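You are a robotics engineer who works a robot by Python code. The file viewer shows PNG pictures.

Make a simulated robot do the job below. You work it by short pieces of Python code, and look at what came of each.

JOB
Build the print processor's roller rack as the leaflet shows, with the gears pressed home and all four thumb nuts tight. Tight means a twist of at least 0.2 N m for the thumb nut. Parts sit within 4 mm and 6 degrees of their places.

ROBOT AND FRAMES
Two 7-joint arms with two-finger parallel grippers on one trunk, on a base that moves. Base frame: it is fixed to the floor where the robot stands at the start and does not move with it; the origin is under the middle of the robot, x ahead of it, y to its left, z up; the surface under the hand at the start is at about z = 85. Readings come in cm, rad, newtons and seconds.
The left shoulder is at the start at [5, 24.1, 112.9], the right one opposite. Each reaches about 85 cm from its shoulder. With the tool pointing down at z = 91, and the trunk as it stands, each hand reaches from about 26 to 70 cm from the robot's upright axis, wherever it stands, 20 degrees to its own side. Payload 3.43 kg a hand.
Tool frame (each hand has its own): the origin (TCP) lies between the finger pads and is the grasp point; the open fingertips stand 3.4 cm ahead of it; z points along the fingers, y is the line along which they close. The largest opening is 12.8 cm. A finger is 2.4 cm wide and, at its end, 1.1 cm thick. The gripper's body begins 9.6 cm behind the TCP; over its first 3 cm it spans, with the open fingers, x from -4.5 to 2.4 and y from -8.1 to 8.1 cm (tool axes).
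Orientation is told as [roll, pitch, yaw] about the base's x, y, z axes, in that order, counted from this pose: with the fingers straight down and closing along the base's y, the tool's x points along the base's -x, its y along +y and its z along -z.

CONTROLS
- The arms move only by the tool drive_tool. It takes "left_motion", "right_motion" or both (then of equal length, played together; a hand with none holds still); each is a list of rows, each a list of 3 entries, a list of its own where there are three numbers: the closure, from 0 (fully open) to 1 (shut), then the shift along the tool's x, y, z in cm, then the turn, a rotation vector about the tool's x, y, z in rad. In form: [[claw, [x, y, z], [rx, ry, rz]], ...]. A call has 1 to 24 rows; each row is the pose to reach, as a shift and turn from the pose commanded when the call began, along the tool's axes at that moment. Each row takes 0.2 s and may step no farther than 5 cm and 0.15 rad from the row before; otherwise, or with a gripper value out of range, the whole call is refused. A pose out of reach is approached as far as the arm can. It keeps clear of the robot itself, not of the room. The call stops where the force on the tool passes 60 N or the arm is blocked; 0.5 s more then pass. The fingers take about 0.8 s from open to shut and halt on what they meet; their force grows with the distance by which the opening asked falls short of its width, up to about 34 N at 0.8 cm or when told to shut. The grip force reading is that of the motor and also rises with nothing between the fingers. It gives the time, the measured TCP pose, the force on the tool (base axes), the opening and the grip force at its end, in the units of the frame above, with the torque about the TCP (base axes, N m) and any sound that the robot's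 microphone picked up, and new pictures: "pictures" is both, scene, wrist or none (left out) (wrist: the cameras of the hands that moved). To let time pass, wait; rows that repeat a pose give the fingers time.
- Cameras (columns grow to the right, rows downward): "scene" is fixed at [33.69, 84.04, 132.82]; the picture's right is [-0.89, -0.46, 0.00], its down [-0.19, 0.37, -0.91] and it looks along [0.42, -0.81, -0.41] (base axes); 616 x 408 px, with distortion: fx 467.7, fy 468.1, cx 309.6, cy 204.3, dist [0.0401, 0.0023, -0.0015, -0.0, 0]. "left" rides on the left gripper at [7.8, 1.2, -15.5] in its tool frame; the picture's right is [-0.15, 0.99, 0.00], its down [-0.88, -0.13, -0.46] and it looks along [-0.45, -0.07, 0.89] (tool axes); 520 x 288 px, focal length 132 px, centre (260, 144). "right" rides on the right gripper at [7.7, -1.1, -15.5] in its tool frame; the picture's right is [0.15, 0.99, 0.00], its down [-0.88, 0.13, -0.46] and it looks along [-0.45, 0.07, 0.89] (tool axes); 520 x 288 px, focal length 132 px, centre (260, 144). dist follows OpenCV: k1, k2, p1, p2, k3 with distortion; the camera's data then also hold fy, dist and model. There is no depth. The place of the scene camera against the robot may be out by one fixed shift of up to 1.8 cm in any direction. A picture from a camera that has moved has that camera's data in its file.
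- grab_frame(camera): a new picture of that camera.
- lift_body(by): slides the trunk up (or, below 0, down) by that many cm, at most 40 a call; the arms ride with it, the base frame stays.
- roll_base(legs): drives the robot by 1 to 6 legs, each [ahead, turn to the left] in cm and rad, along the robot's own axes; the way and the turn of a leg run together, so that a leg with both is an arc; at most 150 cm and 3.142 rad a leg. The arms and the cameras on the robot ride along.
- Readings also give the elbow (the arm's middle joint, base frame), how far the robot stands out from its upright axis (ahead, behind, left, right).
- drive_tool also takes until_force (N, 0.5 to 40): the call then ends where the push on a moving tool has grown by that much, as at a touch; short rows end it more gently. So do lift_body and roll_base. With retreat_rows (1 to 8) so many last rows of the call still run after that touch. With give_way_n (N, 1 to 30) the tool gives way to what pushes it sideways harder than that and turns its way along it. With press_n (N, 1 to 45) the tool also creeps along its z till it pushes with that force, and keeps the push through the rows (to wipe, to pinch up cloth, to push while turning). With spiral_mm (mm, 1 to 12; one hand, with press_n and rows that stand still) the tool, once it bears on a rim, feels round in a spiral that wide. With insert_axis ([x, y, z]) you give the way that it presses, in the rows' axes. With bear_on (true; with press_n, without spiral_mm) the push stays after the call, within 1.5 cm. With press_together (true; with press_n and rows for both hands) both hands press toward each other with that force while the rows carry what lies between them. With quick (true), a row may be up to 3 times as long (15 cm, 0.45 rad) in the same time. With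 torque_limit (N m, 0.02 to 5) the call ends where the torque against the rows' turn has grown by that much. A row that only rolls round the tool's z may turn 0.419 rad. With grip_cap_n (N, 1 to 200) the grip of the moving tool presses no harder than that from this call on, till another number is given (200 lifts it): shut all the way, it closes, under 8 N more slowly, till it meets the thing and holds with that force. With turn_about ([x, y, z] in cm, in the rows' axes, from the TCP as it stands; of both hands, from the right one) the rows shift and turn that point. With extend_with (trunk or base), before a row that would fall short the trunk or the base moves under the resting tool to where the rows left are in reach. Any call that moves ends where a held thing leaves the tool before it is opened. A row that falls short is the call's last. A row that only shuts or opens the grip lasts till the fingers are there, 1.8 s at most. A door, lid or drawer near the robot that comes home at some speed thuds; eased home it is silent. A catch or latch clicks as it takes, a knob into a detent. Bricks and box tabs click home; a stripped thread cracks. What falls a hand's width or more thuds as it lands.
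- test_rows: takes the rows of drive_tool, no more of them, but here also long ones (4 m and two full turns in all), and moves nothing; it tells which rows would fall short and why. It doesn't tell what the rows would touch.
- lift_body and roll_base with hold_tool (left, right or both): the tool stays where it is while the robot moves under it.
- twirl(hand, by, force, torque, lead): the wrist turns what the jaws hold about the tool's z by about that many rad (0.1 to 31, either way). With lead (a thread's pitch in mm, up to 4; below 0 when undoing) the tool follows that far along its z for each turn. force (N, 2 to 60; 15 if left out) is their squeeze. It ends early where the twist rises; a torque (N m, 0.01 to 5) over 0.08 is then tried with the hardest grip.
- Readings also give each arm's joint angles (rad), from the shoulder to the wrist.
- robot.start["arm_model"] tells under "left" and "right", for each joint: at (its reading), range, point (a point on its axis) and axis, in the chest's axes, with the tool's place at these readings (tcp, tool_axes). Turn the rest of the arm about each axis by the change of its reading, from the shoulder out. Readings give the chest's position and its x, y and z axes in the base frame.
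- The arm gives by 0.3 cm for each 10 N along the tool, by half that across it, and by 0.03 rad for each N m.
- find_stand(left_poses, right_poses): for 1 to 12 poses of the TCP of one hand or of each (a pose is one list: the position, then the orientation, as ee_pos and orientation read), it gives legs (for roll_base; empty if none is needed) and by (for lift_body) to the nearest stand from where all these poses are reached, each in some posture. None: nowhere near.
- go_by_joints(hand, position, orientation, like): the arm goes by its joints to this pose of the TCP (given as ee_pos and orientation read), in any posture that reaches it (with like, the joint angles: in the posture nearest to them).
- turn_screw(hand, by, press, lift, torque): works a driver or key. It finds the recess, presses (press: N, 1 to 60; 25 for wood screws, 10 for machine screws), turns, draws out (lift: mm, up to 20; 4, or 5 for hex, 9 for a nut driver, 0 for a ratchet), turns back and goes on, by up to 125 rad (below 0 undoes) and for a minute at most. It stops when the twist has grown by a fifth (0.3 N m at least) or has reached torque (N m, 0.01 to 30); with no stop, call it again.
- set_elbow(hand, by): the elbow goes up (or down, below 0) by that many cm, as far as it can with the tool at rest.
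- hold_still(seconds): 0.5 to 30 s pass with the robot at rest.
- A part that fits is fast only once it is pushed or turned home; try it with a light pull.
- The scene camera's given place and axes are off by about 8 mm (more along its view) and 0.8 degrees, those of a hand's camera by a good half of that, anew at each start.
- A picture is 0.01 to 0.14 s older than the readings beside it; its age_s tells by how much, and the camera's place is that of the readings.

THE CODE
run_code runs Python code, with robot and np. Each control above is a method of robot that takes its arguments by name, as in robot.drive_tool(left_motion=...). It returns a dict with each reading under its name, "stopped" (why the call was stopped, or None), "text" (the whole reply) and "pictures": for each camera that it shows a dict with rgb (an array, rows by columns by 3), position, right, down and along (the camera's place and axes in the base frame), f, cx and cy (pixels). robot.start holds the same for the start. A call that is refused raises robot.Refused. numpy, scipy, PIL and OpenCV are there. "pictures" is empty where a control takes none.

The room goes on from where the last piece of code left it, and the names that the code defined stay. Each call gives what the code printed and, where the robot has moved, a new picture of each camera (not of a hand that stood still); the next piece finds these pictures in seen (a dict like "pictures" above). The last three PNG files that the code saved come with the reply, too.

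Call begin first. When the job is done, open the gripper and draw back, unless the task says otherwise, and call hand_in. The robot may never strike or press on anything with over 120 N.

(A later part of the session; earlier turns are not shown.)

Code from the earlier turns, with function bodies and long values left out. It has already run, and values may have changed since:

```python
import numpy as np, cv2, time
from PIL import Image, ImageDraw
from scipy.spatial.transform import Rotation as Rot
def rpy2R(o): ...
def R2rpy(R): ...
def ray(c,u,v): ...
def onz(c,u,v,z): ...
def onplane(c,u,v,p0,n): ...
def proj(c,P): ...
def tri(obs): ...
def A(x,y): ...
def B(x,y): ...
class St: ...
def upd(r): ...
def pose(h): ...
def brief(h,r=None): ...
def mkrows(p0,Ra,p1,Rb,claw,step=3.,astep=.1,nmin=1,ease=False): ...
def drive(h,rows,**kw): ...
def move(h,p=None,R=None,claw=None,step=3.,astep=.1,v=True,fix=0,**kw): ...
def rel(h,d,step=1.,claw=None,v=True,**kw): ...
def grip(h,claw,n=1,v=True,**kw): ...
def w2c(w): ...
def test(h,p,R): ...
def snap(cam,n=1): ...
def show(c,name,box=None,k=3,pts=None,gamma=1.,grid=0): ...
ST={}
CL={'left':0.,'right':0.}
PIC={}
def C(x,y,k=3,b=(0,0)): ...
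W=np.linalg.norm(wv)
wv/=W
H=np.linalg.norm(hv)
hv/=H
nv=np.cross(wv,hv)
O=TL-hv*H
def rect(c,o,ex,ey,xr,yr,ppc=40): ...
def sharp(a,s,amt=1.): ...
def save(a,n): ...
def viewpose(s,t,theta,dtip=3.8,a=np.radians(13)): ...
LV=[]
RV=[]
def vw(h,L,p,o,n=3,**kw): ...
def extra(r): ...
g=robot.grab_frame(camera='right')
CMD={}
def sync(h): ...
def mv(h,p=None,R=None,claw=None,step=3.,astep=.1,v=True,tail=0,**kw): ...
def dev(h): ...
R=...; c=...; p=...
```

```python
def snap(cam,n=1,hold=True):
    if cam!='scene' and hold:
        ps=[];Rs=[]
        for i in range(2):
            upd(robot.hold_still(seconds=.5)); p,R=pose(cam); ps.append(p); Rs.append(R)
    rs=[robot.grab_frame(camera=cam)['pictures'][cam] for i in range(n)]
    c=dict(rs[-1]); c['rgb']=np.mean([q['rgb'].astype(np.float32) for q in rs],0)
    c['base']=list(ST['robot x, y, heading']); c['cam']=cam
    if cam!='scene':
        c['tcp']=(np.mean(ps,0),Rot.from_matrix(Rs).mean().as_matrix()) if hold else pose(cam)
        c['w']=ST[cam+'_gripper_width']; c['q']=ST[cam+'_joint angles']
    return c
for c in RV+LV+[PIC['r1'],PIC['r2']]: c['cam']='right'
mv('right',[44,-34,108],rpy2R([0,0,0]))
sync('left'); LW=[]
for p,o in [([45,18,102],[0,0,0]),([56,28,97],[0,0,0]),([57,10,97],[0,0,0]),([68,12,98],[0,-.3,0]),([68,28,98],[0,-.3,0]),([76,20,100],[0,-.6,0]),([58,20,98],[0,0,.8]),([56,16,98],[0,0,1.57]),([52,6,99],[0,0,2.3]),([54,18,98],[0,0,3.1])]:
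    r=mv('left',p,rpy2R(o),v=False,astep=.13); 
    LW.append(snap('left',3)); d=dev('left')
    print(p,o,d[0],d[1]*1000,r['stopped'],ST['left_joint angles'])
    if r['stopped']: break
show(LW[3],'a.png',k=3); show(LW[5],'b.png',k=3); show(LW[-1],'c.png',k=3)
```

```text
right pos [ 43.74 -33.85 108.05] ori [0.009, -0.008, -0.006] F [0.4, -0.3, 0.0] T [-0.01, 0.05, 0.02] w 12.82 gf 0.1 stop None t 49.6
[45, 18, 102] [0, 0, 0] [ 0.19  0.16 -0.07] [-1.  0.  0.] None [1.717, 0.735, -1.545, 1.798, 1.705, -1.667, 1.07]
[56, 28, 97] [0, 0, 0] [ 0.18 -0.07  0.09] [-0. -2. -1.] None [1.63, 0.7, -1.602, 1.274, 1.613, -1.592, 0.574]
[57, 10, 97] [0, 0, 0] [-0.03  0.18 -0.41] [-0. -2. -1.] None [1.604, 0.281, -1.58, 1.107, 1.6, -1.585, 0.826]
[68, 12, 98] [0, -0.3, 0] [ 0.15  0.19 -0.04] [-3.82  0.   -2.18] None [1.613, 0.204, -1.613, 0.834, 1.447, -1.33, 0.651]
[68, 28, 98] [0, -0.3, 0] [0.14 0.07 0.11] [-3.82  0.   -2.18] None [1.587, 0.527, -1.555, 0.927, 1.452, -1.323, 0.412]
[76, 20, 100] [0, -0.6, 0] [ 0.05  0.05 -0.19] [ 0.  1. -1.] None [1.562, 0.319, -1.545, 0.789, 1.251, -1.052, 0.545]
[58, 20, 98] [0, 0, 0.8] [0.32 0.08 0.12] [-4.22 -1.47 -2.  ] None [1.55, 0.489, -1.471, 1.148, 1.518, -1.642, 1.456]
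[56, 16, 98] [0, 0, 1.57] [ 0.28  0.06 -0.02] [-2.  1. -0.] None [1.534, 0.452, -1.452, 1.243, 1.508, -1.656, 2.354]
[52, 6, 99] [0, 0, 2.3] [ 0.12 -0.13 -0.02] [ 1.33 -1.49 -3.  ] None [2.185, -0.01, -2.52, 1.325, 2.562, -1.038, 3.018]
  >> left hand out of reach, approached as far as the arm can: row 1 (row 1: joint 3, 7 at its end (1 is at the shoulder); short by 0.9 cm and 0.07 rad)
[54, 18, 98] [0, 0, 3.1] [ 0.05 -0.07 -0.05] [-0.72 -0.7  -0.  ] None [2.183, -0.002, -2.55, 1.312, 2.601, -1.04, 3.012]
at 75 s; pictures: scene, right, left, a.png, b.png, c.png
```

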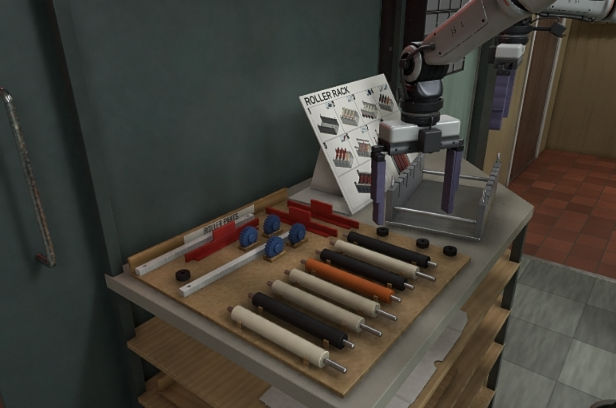

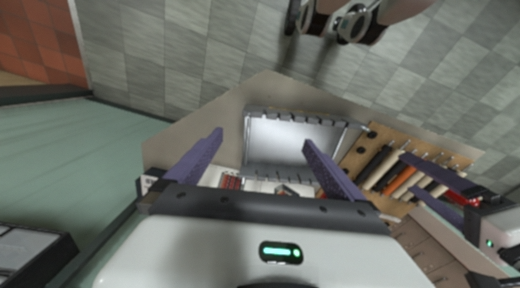

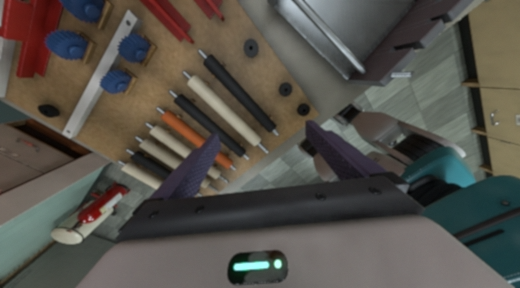

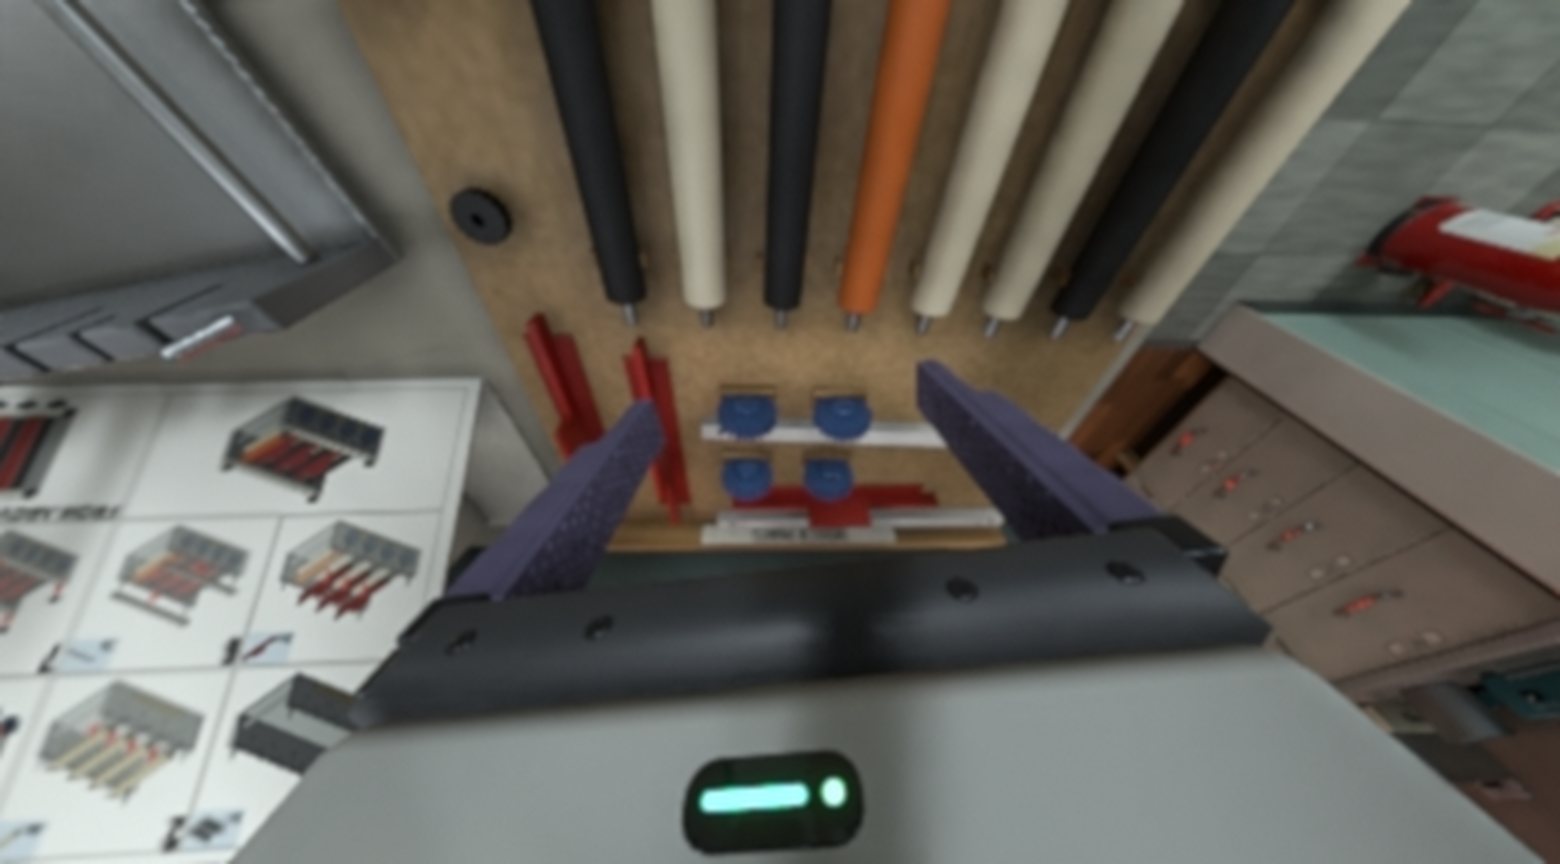

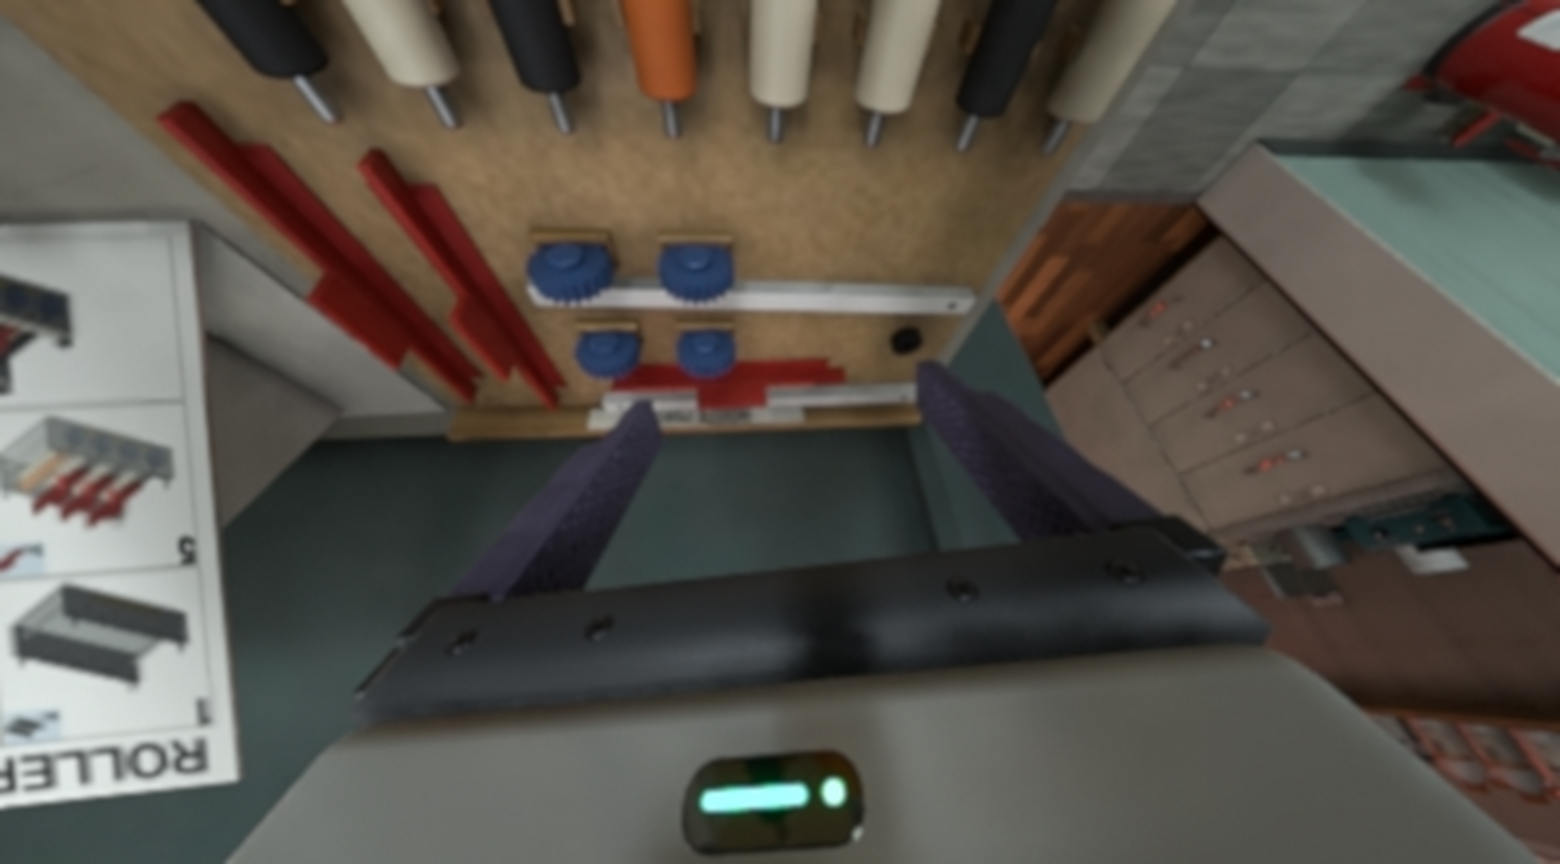

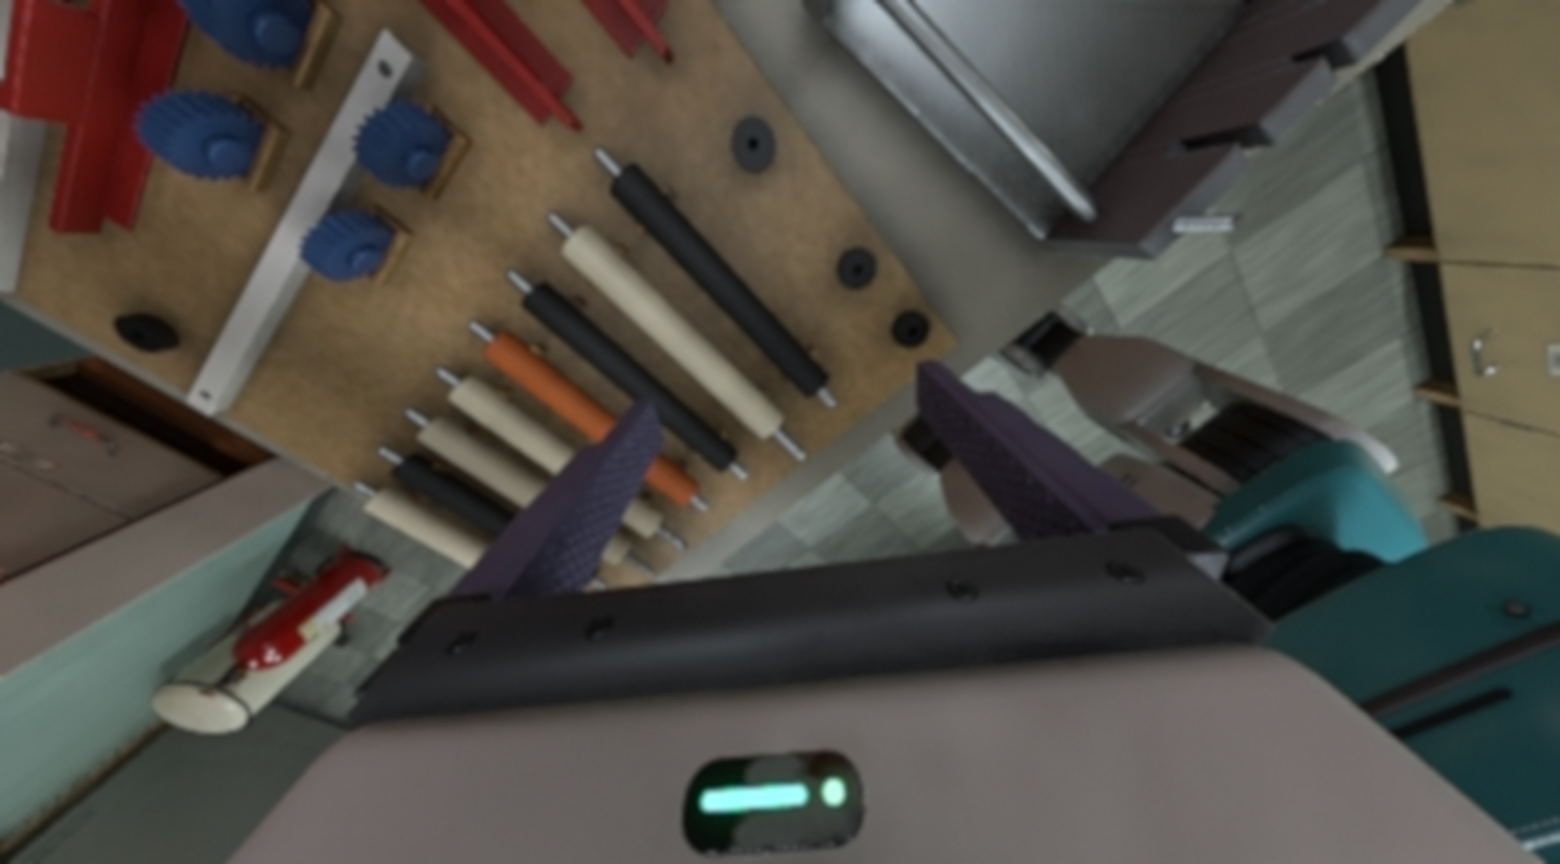

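```python
lib3=r'''
from scipy.optimize import least_squares
import scipy.sparse as sp
MASK={}
for h,poly in {'right':[(213,123),(225,126),(225,140),(199,186),(326,198),(299,150),(301,136),(312,136),(332,150),(370,196),(385,210),(442,288),(86,288),(98,260),(133,198),(158,174),(196,135)],
 'left':[(212,129),(224,137),(224,150),(199,190),(333,174),(302,135),(302,117),(313,116),(339,128),(387,166),(414,178),(427,206),(514,288),(66,288),(113,226),(143,193),(183,148)]}.items():
    m=np.ones((288,520),np.uint8); cv2.fillPoly(m,[np.array(poly)],0); m[:2]=0; m[-2:]=0; m[:,:2]=0; m[:,-2:]=0; MASK[h]=m
MASK['scene']=np.ones((408,616),np.uint8)
def mount0(h):
    al=np.array([-0.4558,-0.0662 if h=='left' else 0.0662,0.8876]); 
    return al
def camR(c): return np.stack([c['right'],c['down'],c['along']],1)
def orth(R): 
    U,_,Vt=np.linalg.svd(R); return U@Vt
def withpose(c,p,R,f=None,cx=None,cy=None):
    d=dict(c); d['position']=p; d['right'],d['down'],d['along']=R[:,0],R[:,1],R[:,2]
    if f: d['f']=f
    if cx is not None: d['cx']=cx; d['cy']=cy
    return d
def cal(c):
    h=c['cam']
    if h=='scene': return withpose(c,*SCN) if 'SCN' in globals() else c
    t,Rm,f,cx,cy=MNT[h]; p,R=c['tcp']
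    return withpose(c,p+R@t,R@Rm,f,cx,cy)
def patch(c,P0,ex,ey,n,s):
    g=(np.arange(2*n+1)-n)*s; X,Y=np.meshgrid(g,g); P=P0+X[...,None]*ex+Y[...,None]*ey
    if ((P0-c['position'])@c['along'])<3: return None
    uv=proj(c,P).astype(np.float32); m=MASK[c['cam']]
    cs=uv[[0,0,-1,-1,n,0,n,n,-1],[0,-1,0,-1,n,n,0,-1,n]]
    if cs.min()<0 or cs[:,0].max()>m.shape[1]-1 or cs[:,1].max()>m.shape[0]-1: return None
    if not m[cs[:,1].astype(int),cs[:,0].astype(int)].all(): return None
    return cv2.remap(c['gray'],uv[...,0],uv[...,1],cv2.INTER_CUBIC)
def pxsize(c,P0,ex,ey):
    u=proj(c,np.array([P0,P0+.01*ex,P0+.01*ey])); J=(u[1:]-u[0])/.01; s=np.linalg.svd(J)[1]; return 1/s[0],1/max(s[1],1e-6)
def match(cams,i,P0,ex,ey,srch=6,n=11,thr=.88):
    a,b=pxsize(cams[i],P0,ex,ey)
    if b>2.2*a: return None
    s=.6*np.sqrt(a*b); T=patch(cams[i],P0,ex,ey,n,s)
    if T is None: return None
    obs=[(i,*proj(cams[i],P0))]
    for j,c in enumerate(cams):
        if j==i or ((P0-c['position'])@c['along'])<3: continue
        a2,b2=pxsize(c,P0,ex,ey)
        if b2>2.6*a2 or b2>1.9*b or b2<b/1.9: continue
        I=patch(c,P0,ex,ey,n+srch,s)
        if I is None: continue
        r=cv2.matchTemplate(I,T,cv2.TM_CCOEFF_NORMED); y,x=np.unravel_index(r.argmax(),r.shape)
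        if r[y,x]<thr or min(x,y)==0 or max(x,y)==2*srch: continue
        q=r[y-1:y+2,x-1:x+2]; Hh=np.array([[q[1,2]-2*q[1,1]+q[1,0],(q[2,2]+q[0,0]-q[0,2]-q[2,0])/4],[0,q[2,1]-2*q[1,1]+q[0,1]]]); Hh[1,0]=Hh[0,1]
        ev=np.linalg.eigvalsh(Hh)
        if ev[1]>-0.008: continue
        dd=-np.linalg.solve(Hh,[(q[1,2]-q[1,0])/2,(q[2,1]-q[0,1])/2])
        if np.abs(dd).max()>1: continue
        obs.append((j,*proj(c,P0+(x-srch+dd[0])*s*ex+(y-srch+dd[1])*s*ey)))
    return obs
'''
open('lib3.py','w').write(lib3); exec(lib3)
ALL=[c for c in RV+LV+[PIC['r1'],PIC['r2']]+LW]
MNT={}
for h in('left','right'):
    cs=[c for c in ALL if c['cam']==h]
    ts=np.array([c['tcp'][1].T@(c['position']-c['tcp'][0]) for c in cs]); Rs=Rot.from_matrix([orth(c['tcp'][1].T@camR(c)) for c in cs])
    MNT[h]=(ts.mean(0),Rs.mean().as_matrix(),131.9,260.,144.); print(h,ts.mean(0),ts.std(0),(Rs*Rs.mean().inv()).as_rotvec().std(0)*1000)
MNT0=dict(MNT)
for c in ALL: c['gray']=np.log(c['rgb'].mean(2)+15).astype(np.float32)
ex,ey,ez=np.eye(3)
def tracks(cams,srch=6,ztray=85.7):
    out=[]
    for i,c in enumerate(cams):
        m=cv2.erode(MASK[c['cam']],np.ones((15,15),np.uint8))
        F=cv2.goodFeaturesToTrack(cv2.GaussianBlur(c['gray'],(0,0),1.),110,0.004,9,mask=m,blockSize=7)
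        for u,v in F[:,0]:
            cand=[]
            p,d=ray(c,u,v)
            Q=onplane(c,u,v,O,nv); s,t=(Q-O)@wv,(Q-O)@hv
            if d@nv<0 and 1<s<W-1 and 1<t<H-1: cand.append((Q,wv,hv,'L'))
            if d[2]<-.2:
                Q=onz(c,u,v,ztray)
                if 40<Q[0]<97 and -3<Q[1]<42: cand+= [(onz(c,u,v,z),ex,ey,'T') for z in(ztray,ztray+1.3,ztray+2.3)]
                Q=onz(c,u,v,94.3)
                if (abs(Q[0]-43)<2 or abs(Q[0]-61.7)<2) and -39<Q[1]<-7: cand.append((Q,ex,ey,'R'))
                if not cand: cand.append((onz(c,u,v,0),ex,ey,'F'))
            best=None
            for Q,a,b,k in cand:
                o=match(cams,i,Q,a,b,srch)
                if o and len(o)>=3 and (best is None or len(o)>len(best[1])): best=(Q,o,k)
            if best: out.append(best)
    return out
t0=time.time(); TRK=tracks([cal(c) for c in ALL],7); print(len(TRK),time.time()-t0,{k:sum(t[2]==k for t in TRK) for k in 'LTRF'})
print(np.bincount([o[0] for t in TRK for o in t[1]]))
```

```text
left [  7.69   1.18 -15.52] [0.11 0.07 0.1 ] [1.3  1.19 0.84]
right [  7.75  -1.25 -15.51] [0.09 0.12 0.08] [1.31 1.1  1.01]
1124 88.79708433151245 {'L': 625, 'T': 339, 'R': 47, 'F': 113}
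[245 108  58 189 188 181 186 153 139  74  11 160 108 186 316 294 290 310 169 224 208 332 105 191 167 252 186 104 104 134 181 179]
at 75 s; pictures: none, as the robot has not moved
```

```python
lib4=r'''
import scipy.sparse.linalg as spl
def BA(views,trk,sp_=0.06,sr=0.002,intr=False,iters=8,spx=.25,verbose=True):
    nv_=len(views); hs=np.array([0 if c['cam']=='left' else 1 for c in views])
    P=np.array([c['tcp'][0] for c in views]); Rt=np.array([c['tcp'][1] for c in views])
    vi=np.array([o[0] for t in trk for o in t[1]]); uv=np.array([o[1:] for t in trk for o in t[1]]); pi=np.array([k for k,t in enumerate(trk) for o in t[1]])
    X=np.array([t[0] for t in trk],float); X0=X.copy(); V=np.zeros((nv_,6)); M=np.zeros((2,9))
    t0=np.array([MNT0['left'][0],MNT0['right'][0]]); Rm0=np.array([MNT0['left'][1],MNT0['right'][1]])
    def res(X,V,M):
        R=Rot.from_rotvec(V[:,3:]).as_matrix()@Rt; Rm=Rot.from_rotvec(M[:,3:6]).as_matrix()@Rm0
        cp=P+V[:,:3]+np.einsum('nij,nj->ni',R,(t0+M[:,:3])[hs]); Rc=R@Rm[hs]
        q=np.einsum('nji,nj->ni',Rc[vi],X[pi]-cp[vi]); m=M[hs[vi]]
        return (131.9+m[:,6:7])*q[:,:2]/q[:,2:]+np.array([260,144])+m[:,7:9]-uv
    N=len(vi); nX=X.size; nV=V.size
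    for it in range(iters):
        r=res(X,V,M); e=np.linalg.norm(r,axis=1); sc=1. if it<3 else .35
        w=np.sqrt(1/(1+(e/sc)**2))/spx
        I=[];Jc=[];D=[]
        for arr,idx,off,k in((X,pi,0,3),(V,vi,nX,6),(M,hs[vi],nX+nV,9)):
            for j in range(k):
                arr[:,j]+=1e-5; d=(res(X,V,M)-r)/1e-5; arr[:,j]-=1e-5
                for a in(0,1): I.append(2*np.arange(N)+a); Jc.append(off+idx*k+j); D.append(d[:,a]*w)
        J=sp.csr_matrix((np.concatenate(D),(np.concatenate(I),np.concatenate(Jc))),shape=(2*N,nX+nV+18))
        pw=np.r_[np.full(nX,1/20.),np.tile([1/sp_]*3+[1/sr]*3,nv_),np.tile([1/.5]*3+[1/.01]*3+[1/.5 if intr else 1e3,1.,1.],2)]
        x=np.r_[(X-X0).ravel(),V.ravel(),M.ravel()]
        Hh=(J.T@J+sp.diags(pw**2)).tocsc(); g=J.T@(r*w[:,None]).ravel()+pw**2*x
        dx=-spl.spsolve(Hh,g); X+=dx[:nX].reshape(-1,3); V+=dx[nX:nX+nV].reshape(-1,6); M+=dx[nX+nV:].reshape(2,9)
    r=res(X,V,M); e=np.linalg.norm(r,axis=1)
    E=np.zeros((Hh.shape[0],18)); E[-18:]=np.eye(18); sd=np.sqrt(np.diag(spl.splu(Hh).solve(E)[-18:])).reshape(2,9)
    mn={h:(t0[k]+M[k,:3],Rot.from_rotvec(M[k,3:6]).as_matrix()@Rm0[k],131.9+M[k,6],260+M[k,7],144+M[k,8]) for k,h in enumerate(('left','right'))}
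    if verbose:
        print('median px',np.median(e),'V std',V.std(0)*[1,1,1,1e3,1e3,1e3])
        print(M*[1,1,1,1e3,1e3,1e3,1,1,1]); print(sd*[1,1,1,1e3,1e3,1e3,1,1,1])
    return mn,V,X,e
'''
open('lib4.py','w').write(lib4); exec(lib4)
mn,V,X,e=BA(ALL,TRK)
print(V*[1,1,1,1e3,1e3,1e3])
for k in 'TRF':
    z=np.array([x[2] for x,t in zip(X,TRK) if t[2]==k]); print(k,np.percentile(z,[10,25,50,75,90]))
mn2,V2,X2,e2=BA(ALL,TRK,intr=True,sp_=.12)
```

```text
median px 0.11710705118989309 V std [0.06 0.04 0.06 1.12 0.93 1.32]
[[-0.05 -0.35  0.6  -3.62  1.7  -0.74 -0.   -0.47 -0.43]
 [ 1.01 -0.49 -0.31  4.99  7.42  8.    0.   -0.43 -0.59]]
[[0.03 0.03 0.04 0.74 0.88 0.87 0.   0.1  0.1 ]
 [0.03 0.03 0.03 0.61 0.72 0.69 0.   0.08 0.09]]
[[ 0.05 -0.02 -0.09  0.43  1.17  1.88]
 [ 0.01 -0.04  0.    0.65 -1.01 -0.65]
 [ 0.07 -0.04 -0.05  0.46  0.   -1.31]
 [ 0.09 -0.04  0.1  -0.87  1.04 -1.57]
 [ 0.01  0.02 -0.06 -0.03 -0.44  0.57]
 [ 0.02  0.12  0.03 -1.65 -0.04  0.33]
 [ 0.04  0.01 -0.   -0.39  1.5  -1.64]
 [-0.    0.02 -0.09  0.83  0.29 -2.19]
 [ 0.02  0.02  0.08  1.56 -1.13  1.55]
 [-0.03 -0.08 -0.   -0.58  0.42 -0.93]
 [-0.02  0.03 -0.04 -2.36  0.49 -0.7 ]
 [ 0.05  0.01  0.06  1.77 -0.59  1.71]
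 [-0.11 -0.01 -0.02 -2.06  0.43  0.43]
 [ 0.01 -0.01  0.07 -0.39  0.5  -0.05]
 [-0.08  0.03  0.04 -1.   -1.52 -0.29]
 [ 0.05 -0.02 -0.01 -0.52 -2.15  0.25]
 [ 0.02  0.05  0.12 -0.25 -1.15  2.3 ]
 [-0.05  0.02 -0.01 -0.22  0.09  0.75]
 [-0.01 -0.03 -0.1  -0.76  0.63 -1.57]
 [-0.03 -0.01 -0.05 -0.29 -0.34 -1.21]
 [-0.11  0.01 -0.    1.53  1.49 -0.01]
 [ 0.03 -0.07 -0.   -1.24 -0.8   0.14]
 [-0.11  0.03  0.    0.32 -0.27  0.33]
 [-0.04 -0.06 -0.11 -0.68  0.75  2.09]
 [ 0.16 -0.05  0.07 -0.62  2.2   0.92]
 [-0.02  0.03 -0.1   1.65  0.16  1.23]
 [-0.01 -0.05  0.03  0.84 -0.48  1.39]
 [ 0.04  0.05  0.1  -0.51 -0.78 -1.67]
 [-0.07  0.05 -0.01  0.24 -0.19 -1.39]
 [-0.02  0.01  0.03 -0.66  1.06 -3.01]
 [ 0.04  0.02  0.03 -0.25  0.34  0.68]
 [ 0.02 -0.   -0.03  2.83 -0.2  -0.26]]
T [86.33 86.79 87.26 87.61 87.9 ]
R [92.89 93.53 93.7  93.81 93.88]
F [-0.85 -0.14  0.97  5.35 10.15]
median px 0.11693561516708594 V std [0.06 0.05 0.07 1.1  0.91 1.29]
[[-0.06 -0.35  0.68 -3.34  1.9  -0.66 -0.33 -0.53 -0.53]
 [ 1.01 -0.53 -0.32  4.98  7.66  7.99  0.08 -0.49 -0.64]]
[[0.05 0.05 0.07 0.76 0.92 1.04 0.12 0.11 0.11]
 [0.04 0.05 0.06 0.64 0.78 0.85 0.1  0.09 0.1 ]]
at 75 s; pictures: none, as the robot has not moved
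```

```python
MNT=mn
for c,v in zip(ALL,V):
    c['tcp_raw']=c.get('tcp_raw',c['tcp']); c['tcp_ba']=(c['tcp_raw'][0]+v[:3],Rot.from_rotvec(v[3:]).as_matrix()@c['tcp_raw'][1])
def cal(c):
    h=c['cam']
    if h=='scene': return withpose(c,*SCN) if 'SCN' in globals() else c
    t,Rm,f,cx,cy=MNT[h]; p,R=c.get('tcp_ba',c['tcp'])
    return withpose(c,p+R@t,R@Rm,f,cx,cy)
ims=[]
for c in (RV[3],LW[1]):
    cc=cal(c); p,R=c['tcp_ba']
    pts=[proj(cc,p+R@np.array([x,y,z])) for x in(-1.2,1.2) for y in(-6.41,6.41,-7.5,7.5) for z in(3.4,)]+[proj(cc,p+R@np.array([x,y,z])) for x in(-1.2,1.2) for y in(-6.41,6.41) for z in(0,-3)]
    ims.append(np.array(show(cc,None,(170,100,360,200),8,pts,gamma=.7)))
save(np.vstack(ims),'a.png')
def ortho(c,z,xr,yr,ppc=40,name=None,grid=1,gamma=.8,sh=0.,pts=None,o=(0,0),ang=0.):
    """top view: picture up = +x, picture left = +y (frame turned by ang about o)"""
    e1=np.array([np.cos(ang),np.sin(ang),0]); e2=np.array([-np.sin(ang),np.cos(ang),0])
    a=rect(c,np.array([o[0],o[1],z]),-e2,e1,(-yr[1],-yr[0]),xr,ppc)
    if sh: a=sharp(a,ppc*.18,sh)
    a=255*(np.clip(a,0,255)/255)**gamma
    im=Image.fromarray(a.astype(np.uint8)); d=ImageDraw.Draw(im)
    f=lambda x,y:((yr[1]-y)*ppc,(xr[1]-x)*ppc)
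    if grid:
        for y in np.arange(np.ceil(yr[0]/grid)*grid,yr[1],grid):
            u,_=f(0,y); d.line([u,0,u,6],fill=(255,255,0)); d.text((u-8,7),'%g'%y,fill=(255,255,0))
        for x in np.arange(np.ceil(xr[0]/grid)*grid,xr[1],grid):
            _,v=f(x,0); d.line([0,v,6,v],fill=(255,255,0)); d.text((8,v-5),'%g'%x,fill=(255,255,0))
    if pts is not None:
        for q in pts:
            u,v=f(q[0],q[1]); d.ellipse([u-2,v-2,u+2,v+2],fill=(0,255,0))
    if name: im.save(name)
    return np.array(im)
for i,c in enumerate(RV): print(i,cal(c)['position'],R2rpy(c['tcp'][1]))
save(np.vstack([ortho(cal(RV[i]),93.8,(40,46),(-40,-6),45) for i in (3,4,8,11)]),'b.png')
save(np.vstack([ortho(cal(RV[i]),93.8,(58,64),(-40,-6),45) for i in (4,5,8,10)]),'c.png')
```

```text
0 [ 46.76 -36.22 111.59] [ 0.01 -0.69 -0.11]
1 [ 28.75 -25.55 114.19] [-0.01 -0.7   0.  ]
2 [ 25.86 -25.63 110.45] [-0.   -0.7   0.01]
3 [ 41.22 -24.79 118.85] [ 0. -0.  0.]
4 [ 49.11 -25.07 118.86] [ 0. -0. -0.]
5 [ 49.06 -14.8  118.93] [ 0. -0. -0.]
6 [ 41.43 -10.57 118.94] [ 0.01 -0.   -0.5 ]
7 [ 43.68  -6.83 118.97] [ 0.01  0.   -1.  ]
8 [ 50.26 -11.63 118.76] [ 0.    0.01 -1.58]
9 [ 51.54 -17.06 119.01] [ 0.    0.01 -2.2 ]
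10 [ 54.42 -20.88 118.92] [-0.01  0.01 -3.1 ]
11 [ 48.14 -21.46 118.82] [ 0.01  0.   -1.57]
12 [ 46.7  -29.6  118.86] [ 0.01  0.   -0.6 ]
13 [ 40.91 -24.66 118.91] [ 0.01 -0.   -0.01]
at 75 s; pictures: a.png, b.png, c.png
```

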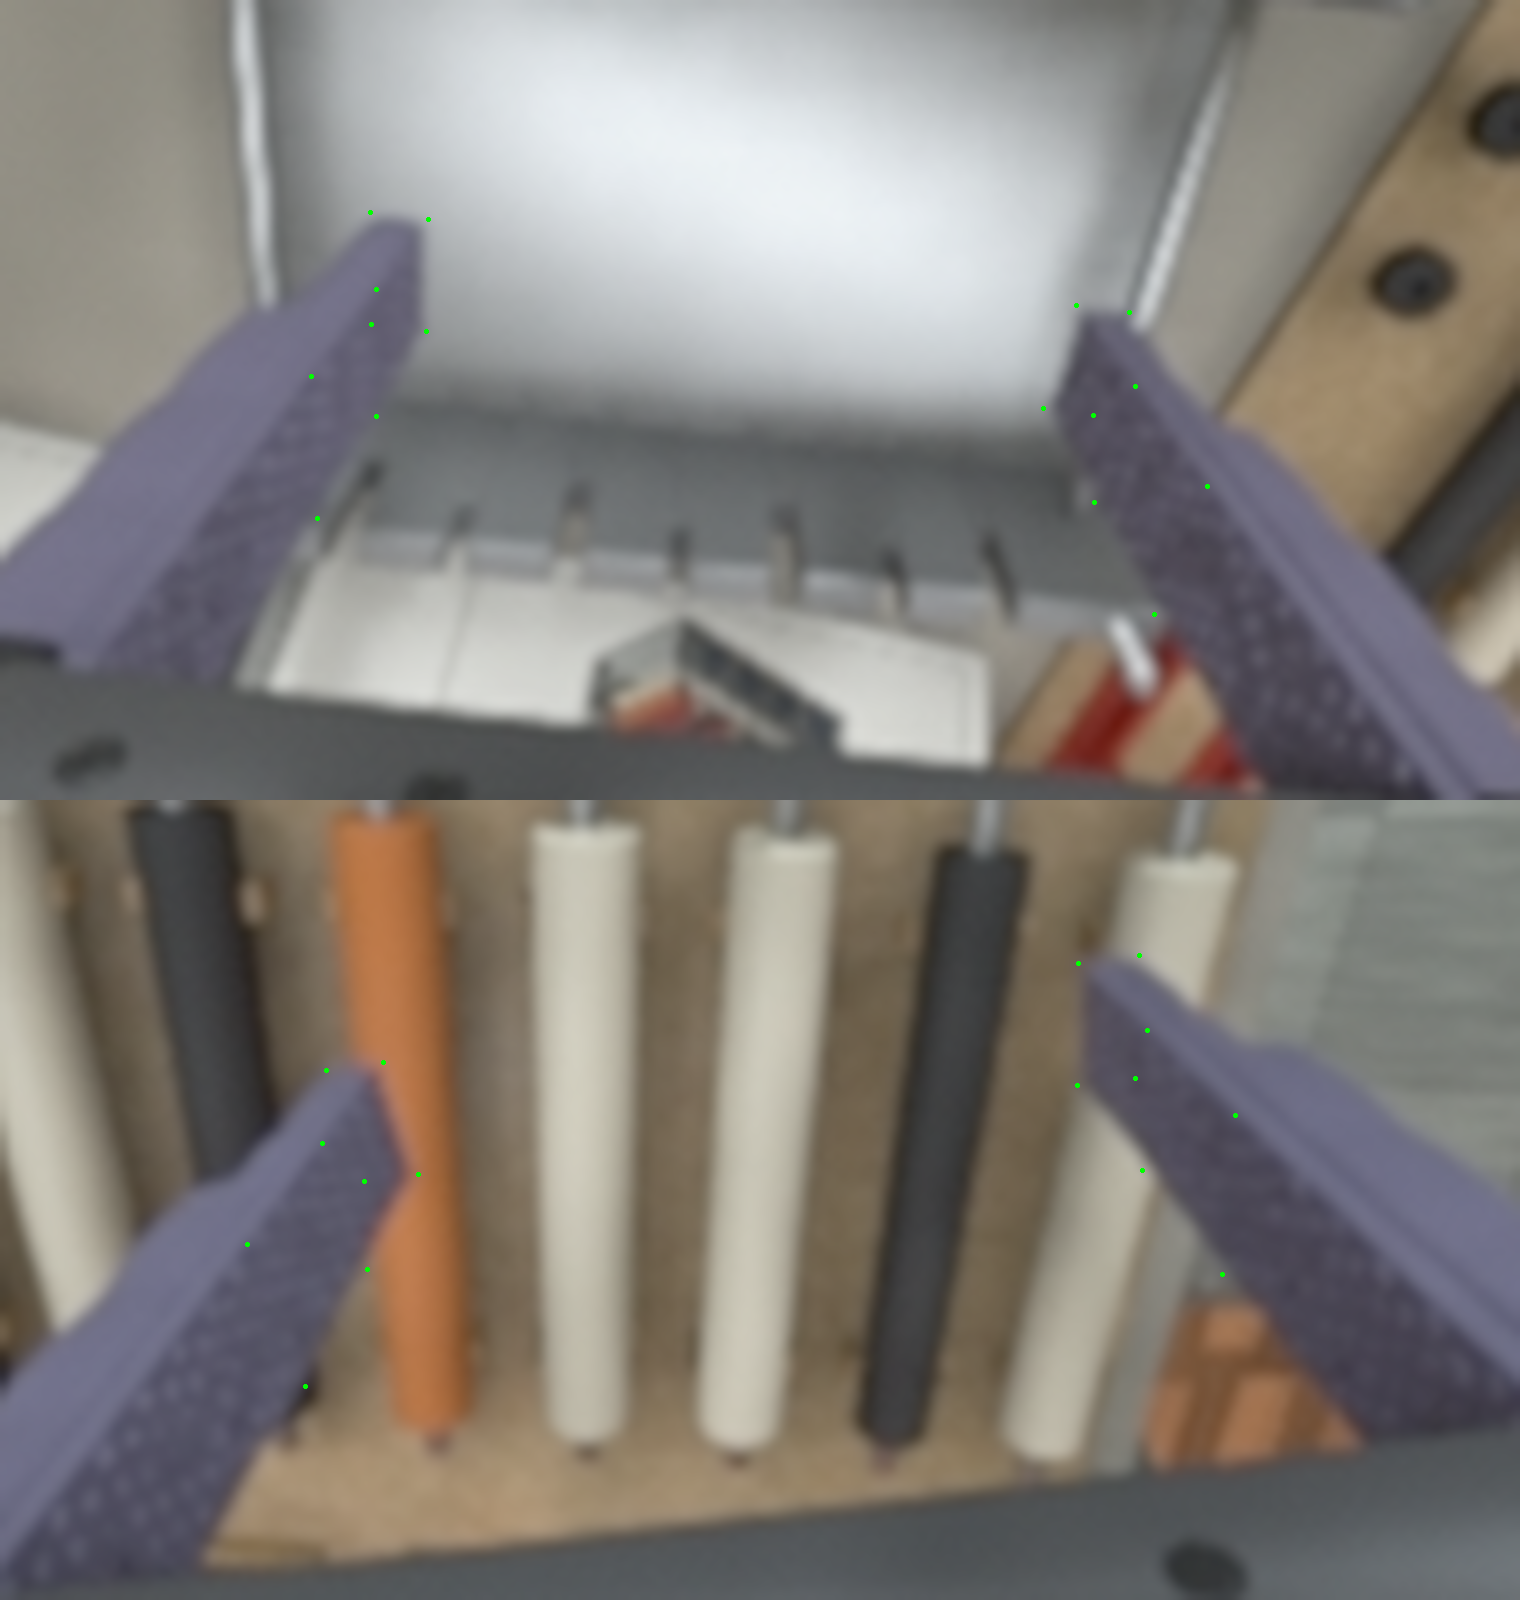

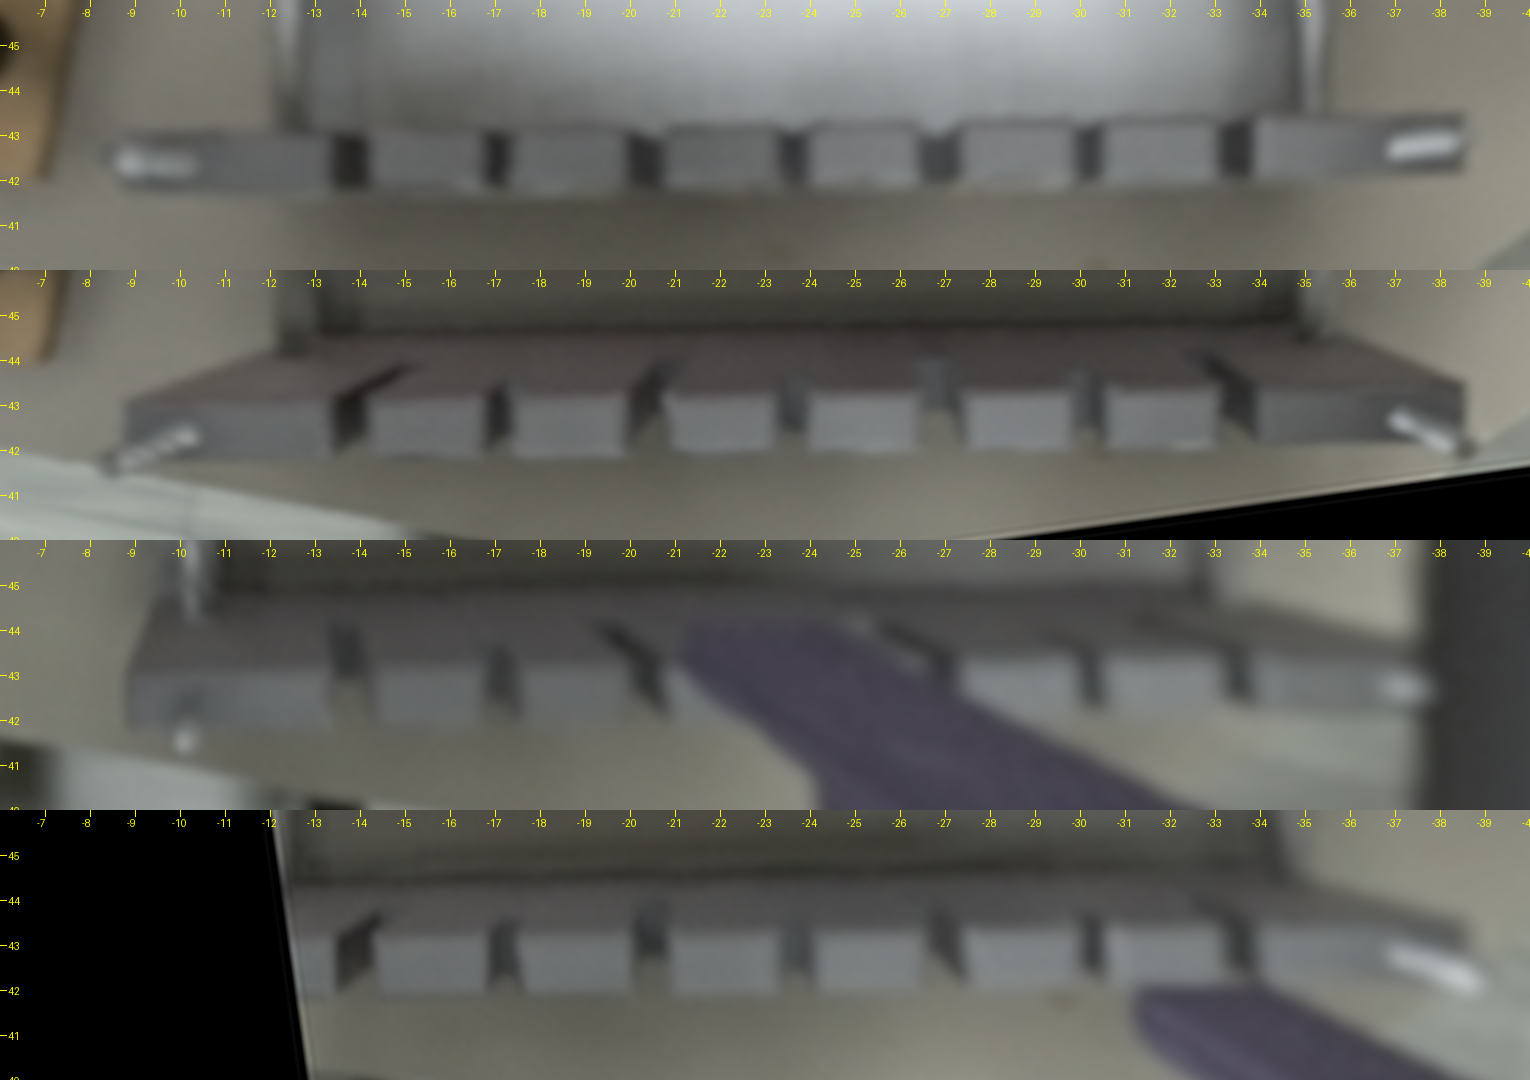

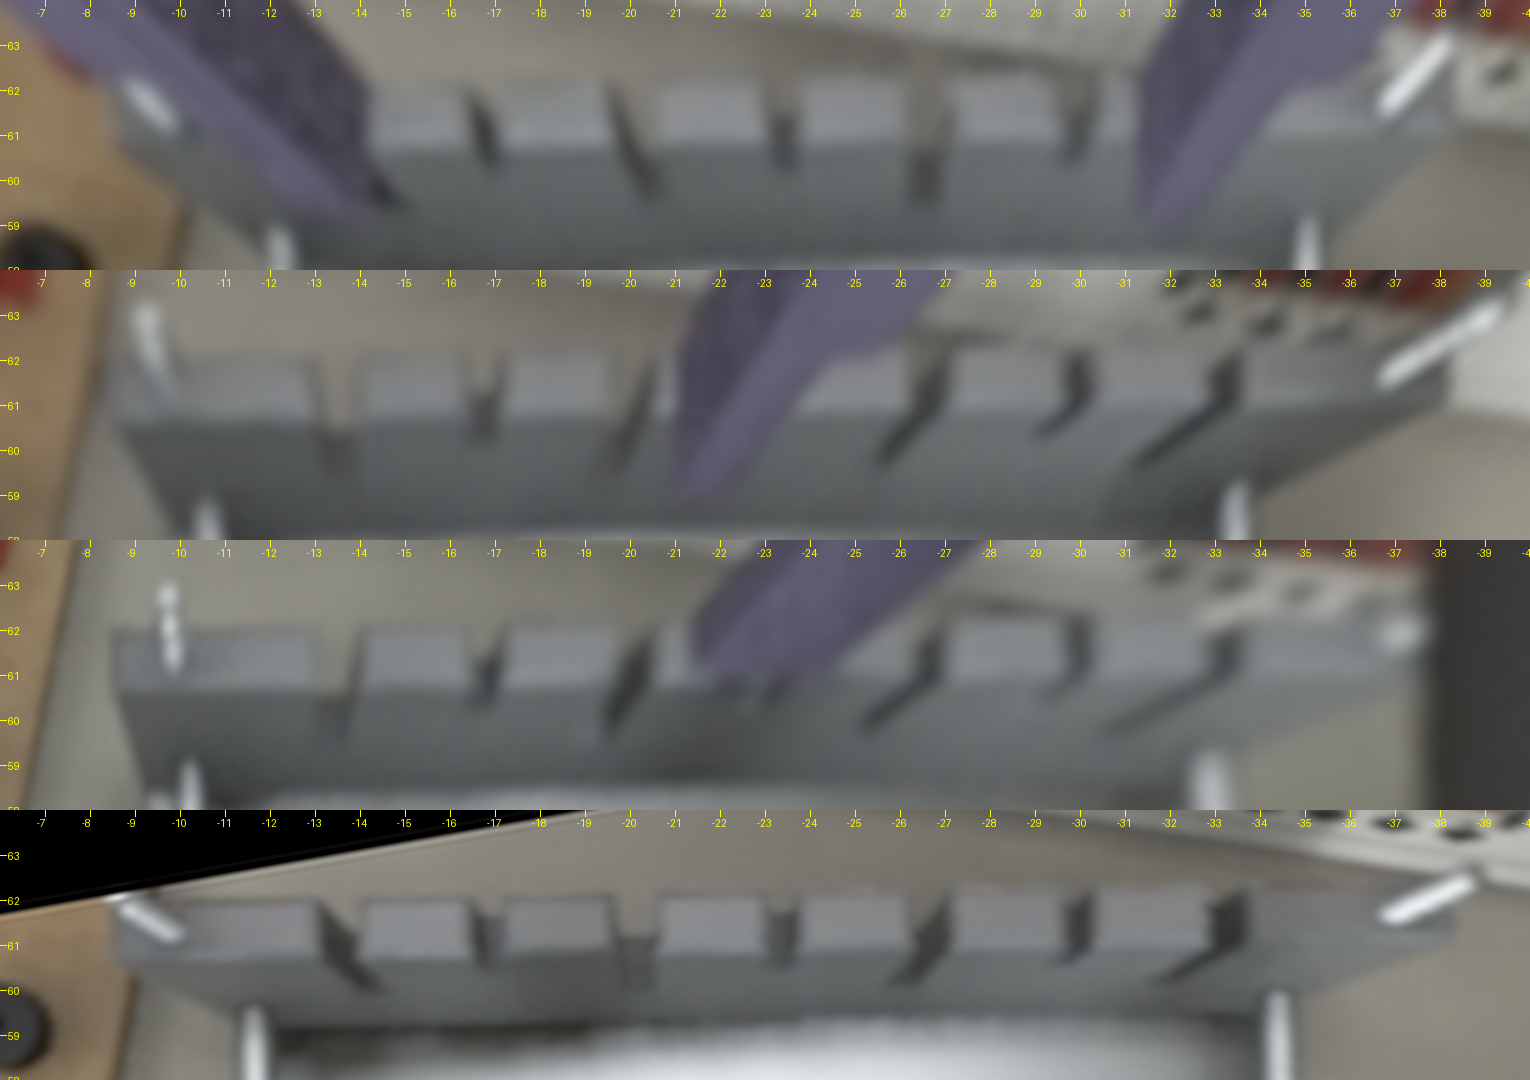

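```python
for i,c in enumerate(LW): print(i,cal(c)['position'],R2rpy(c['tcp'][1]))
ortho(cal(LW[2]),87.7,(40,76),(-6,40),32,'a.png',2)
ortho(cal(LW[7]),87.7,(40,76),(-6,40),32,'b.png',2)
ortho(cal(LW[5]),87.7,(58,96),(-10,38),32,'c.png',2)
```

```text
0 [ 37.43  19.02 116.85] [-0.  0.  0.]
1 [ 48.53  28.7  111.94] [-0. -0. -0.]
2 [ 49.49  10.96 111.58] [-0. -0. -0.]
3 [ 56.42  13.07 109.85] [-0.  -0.3 -0. ]
4 [ 56.42  28.89 110.12] [-0.  -0.3 -0. ]
5 [ 61.36  20.96 107.9 ] [ 0.  -0.6 -0. ]
6 [ 52.29  15.29 113.04] [-0.   0.   0.8]
7 [ 55.44   8.47 112.95] [0.   0.   1.57]
8 [ 56.61  -0.38 113.94] [-0.   0.   2.3]
9 [ 57.37   0.88 113.92] [ 0.02 -0.    2.34]
at 75 s; pictures: a.png, b.png, c.png
```

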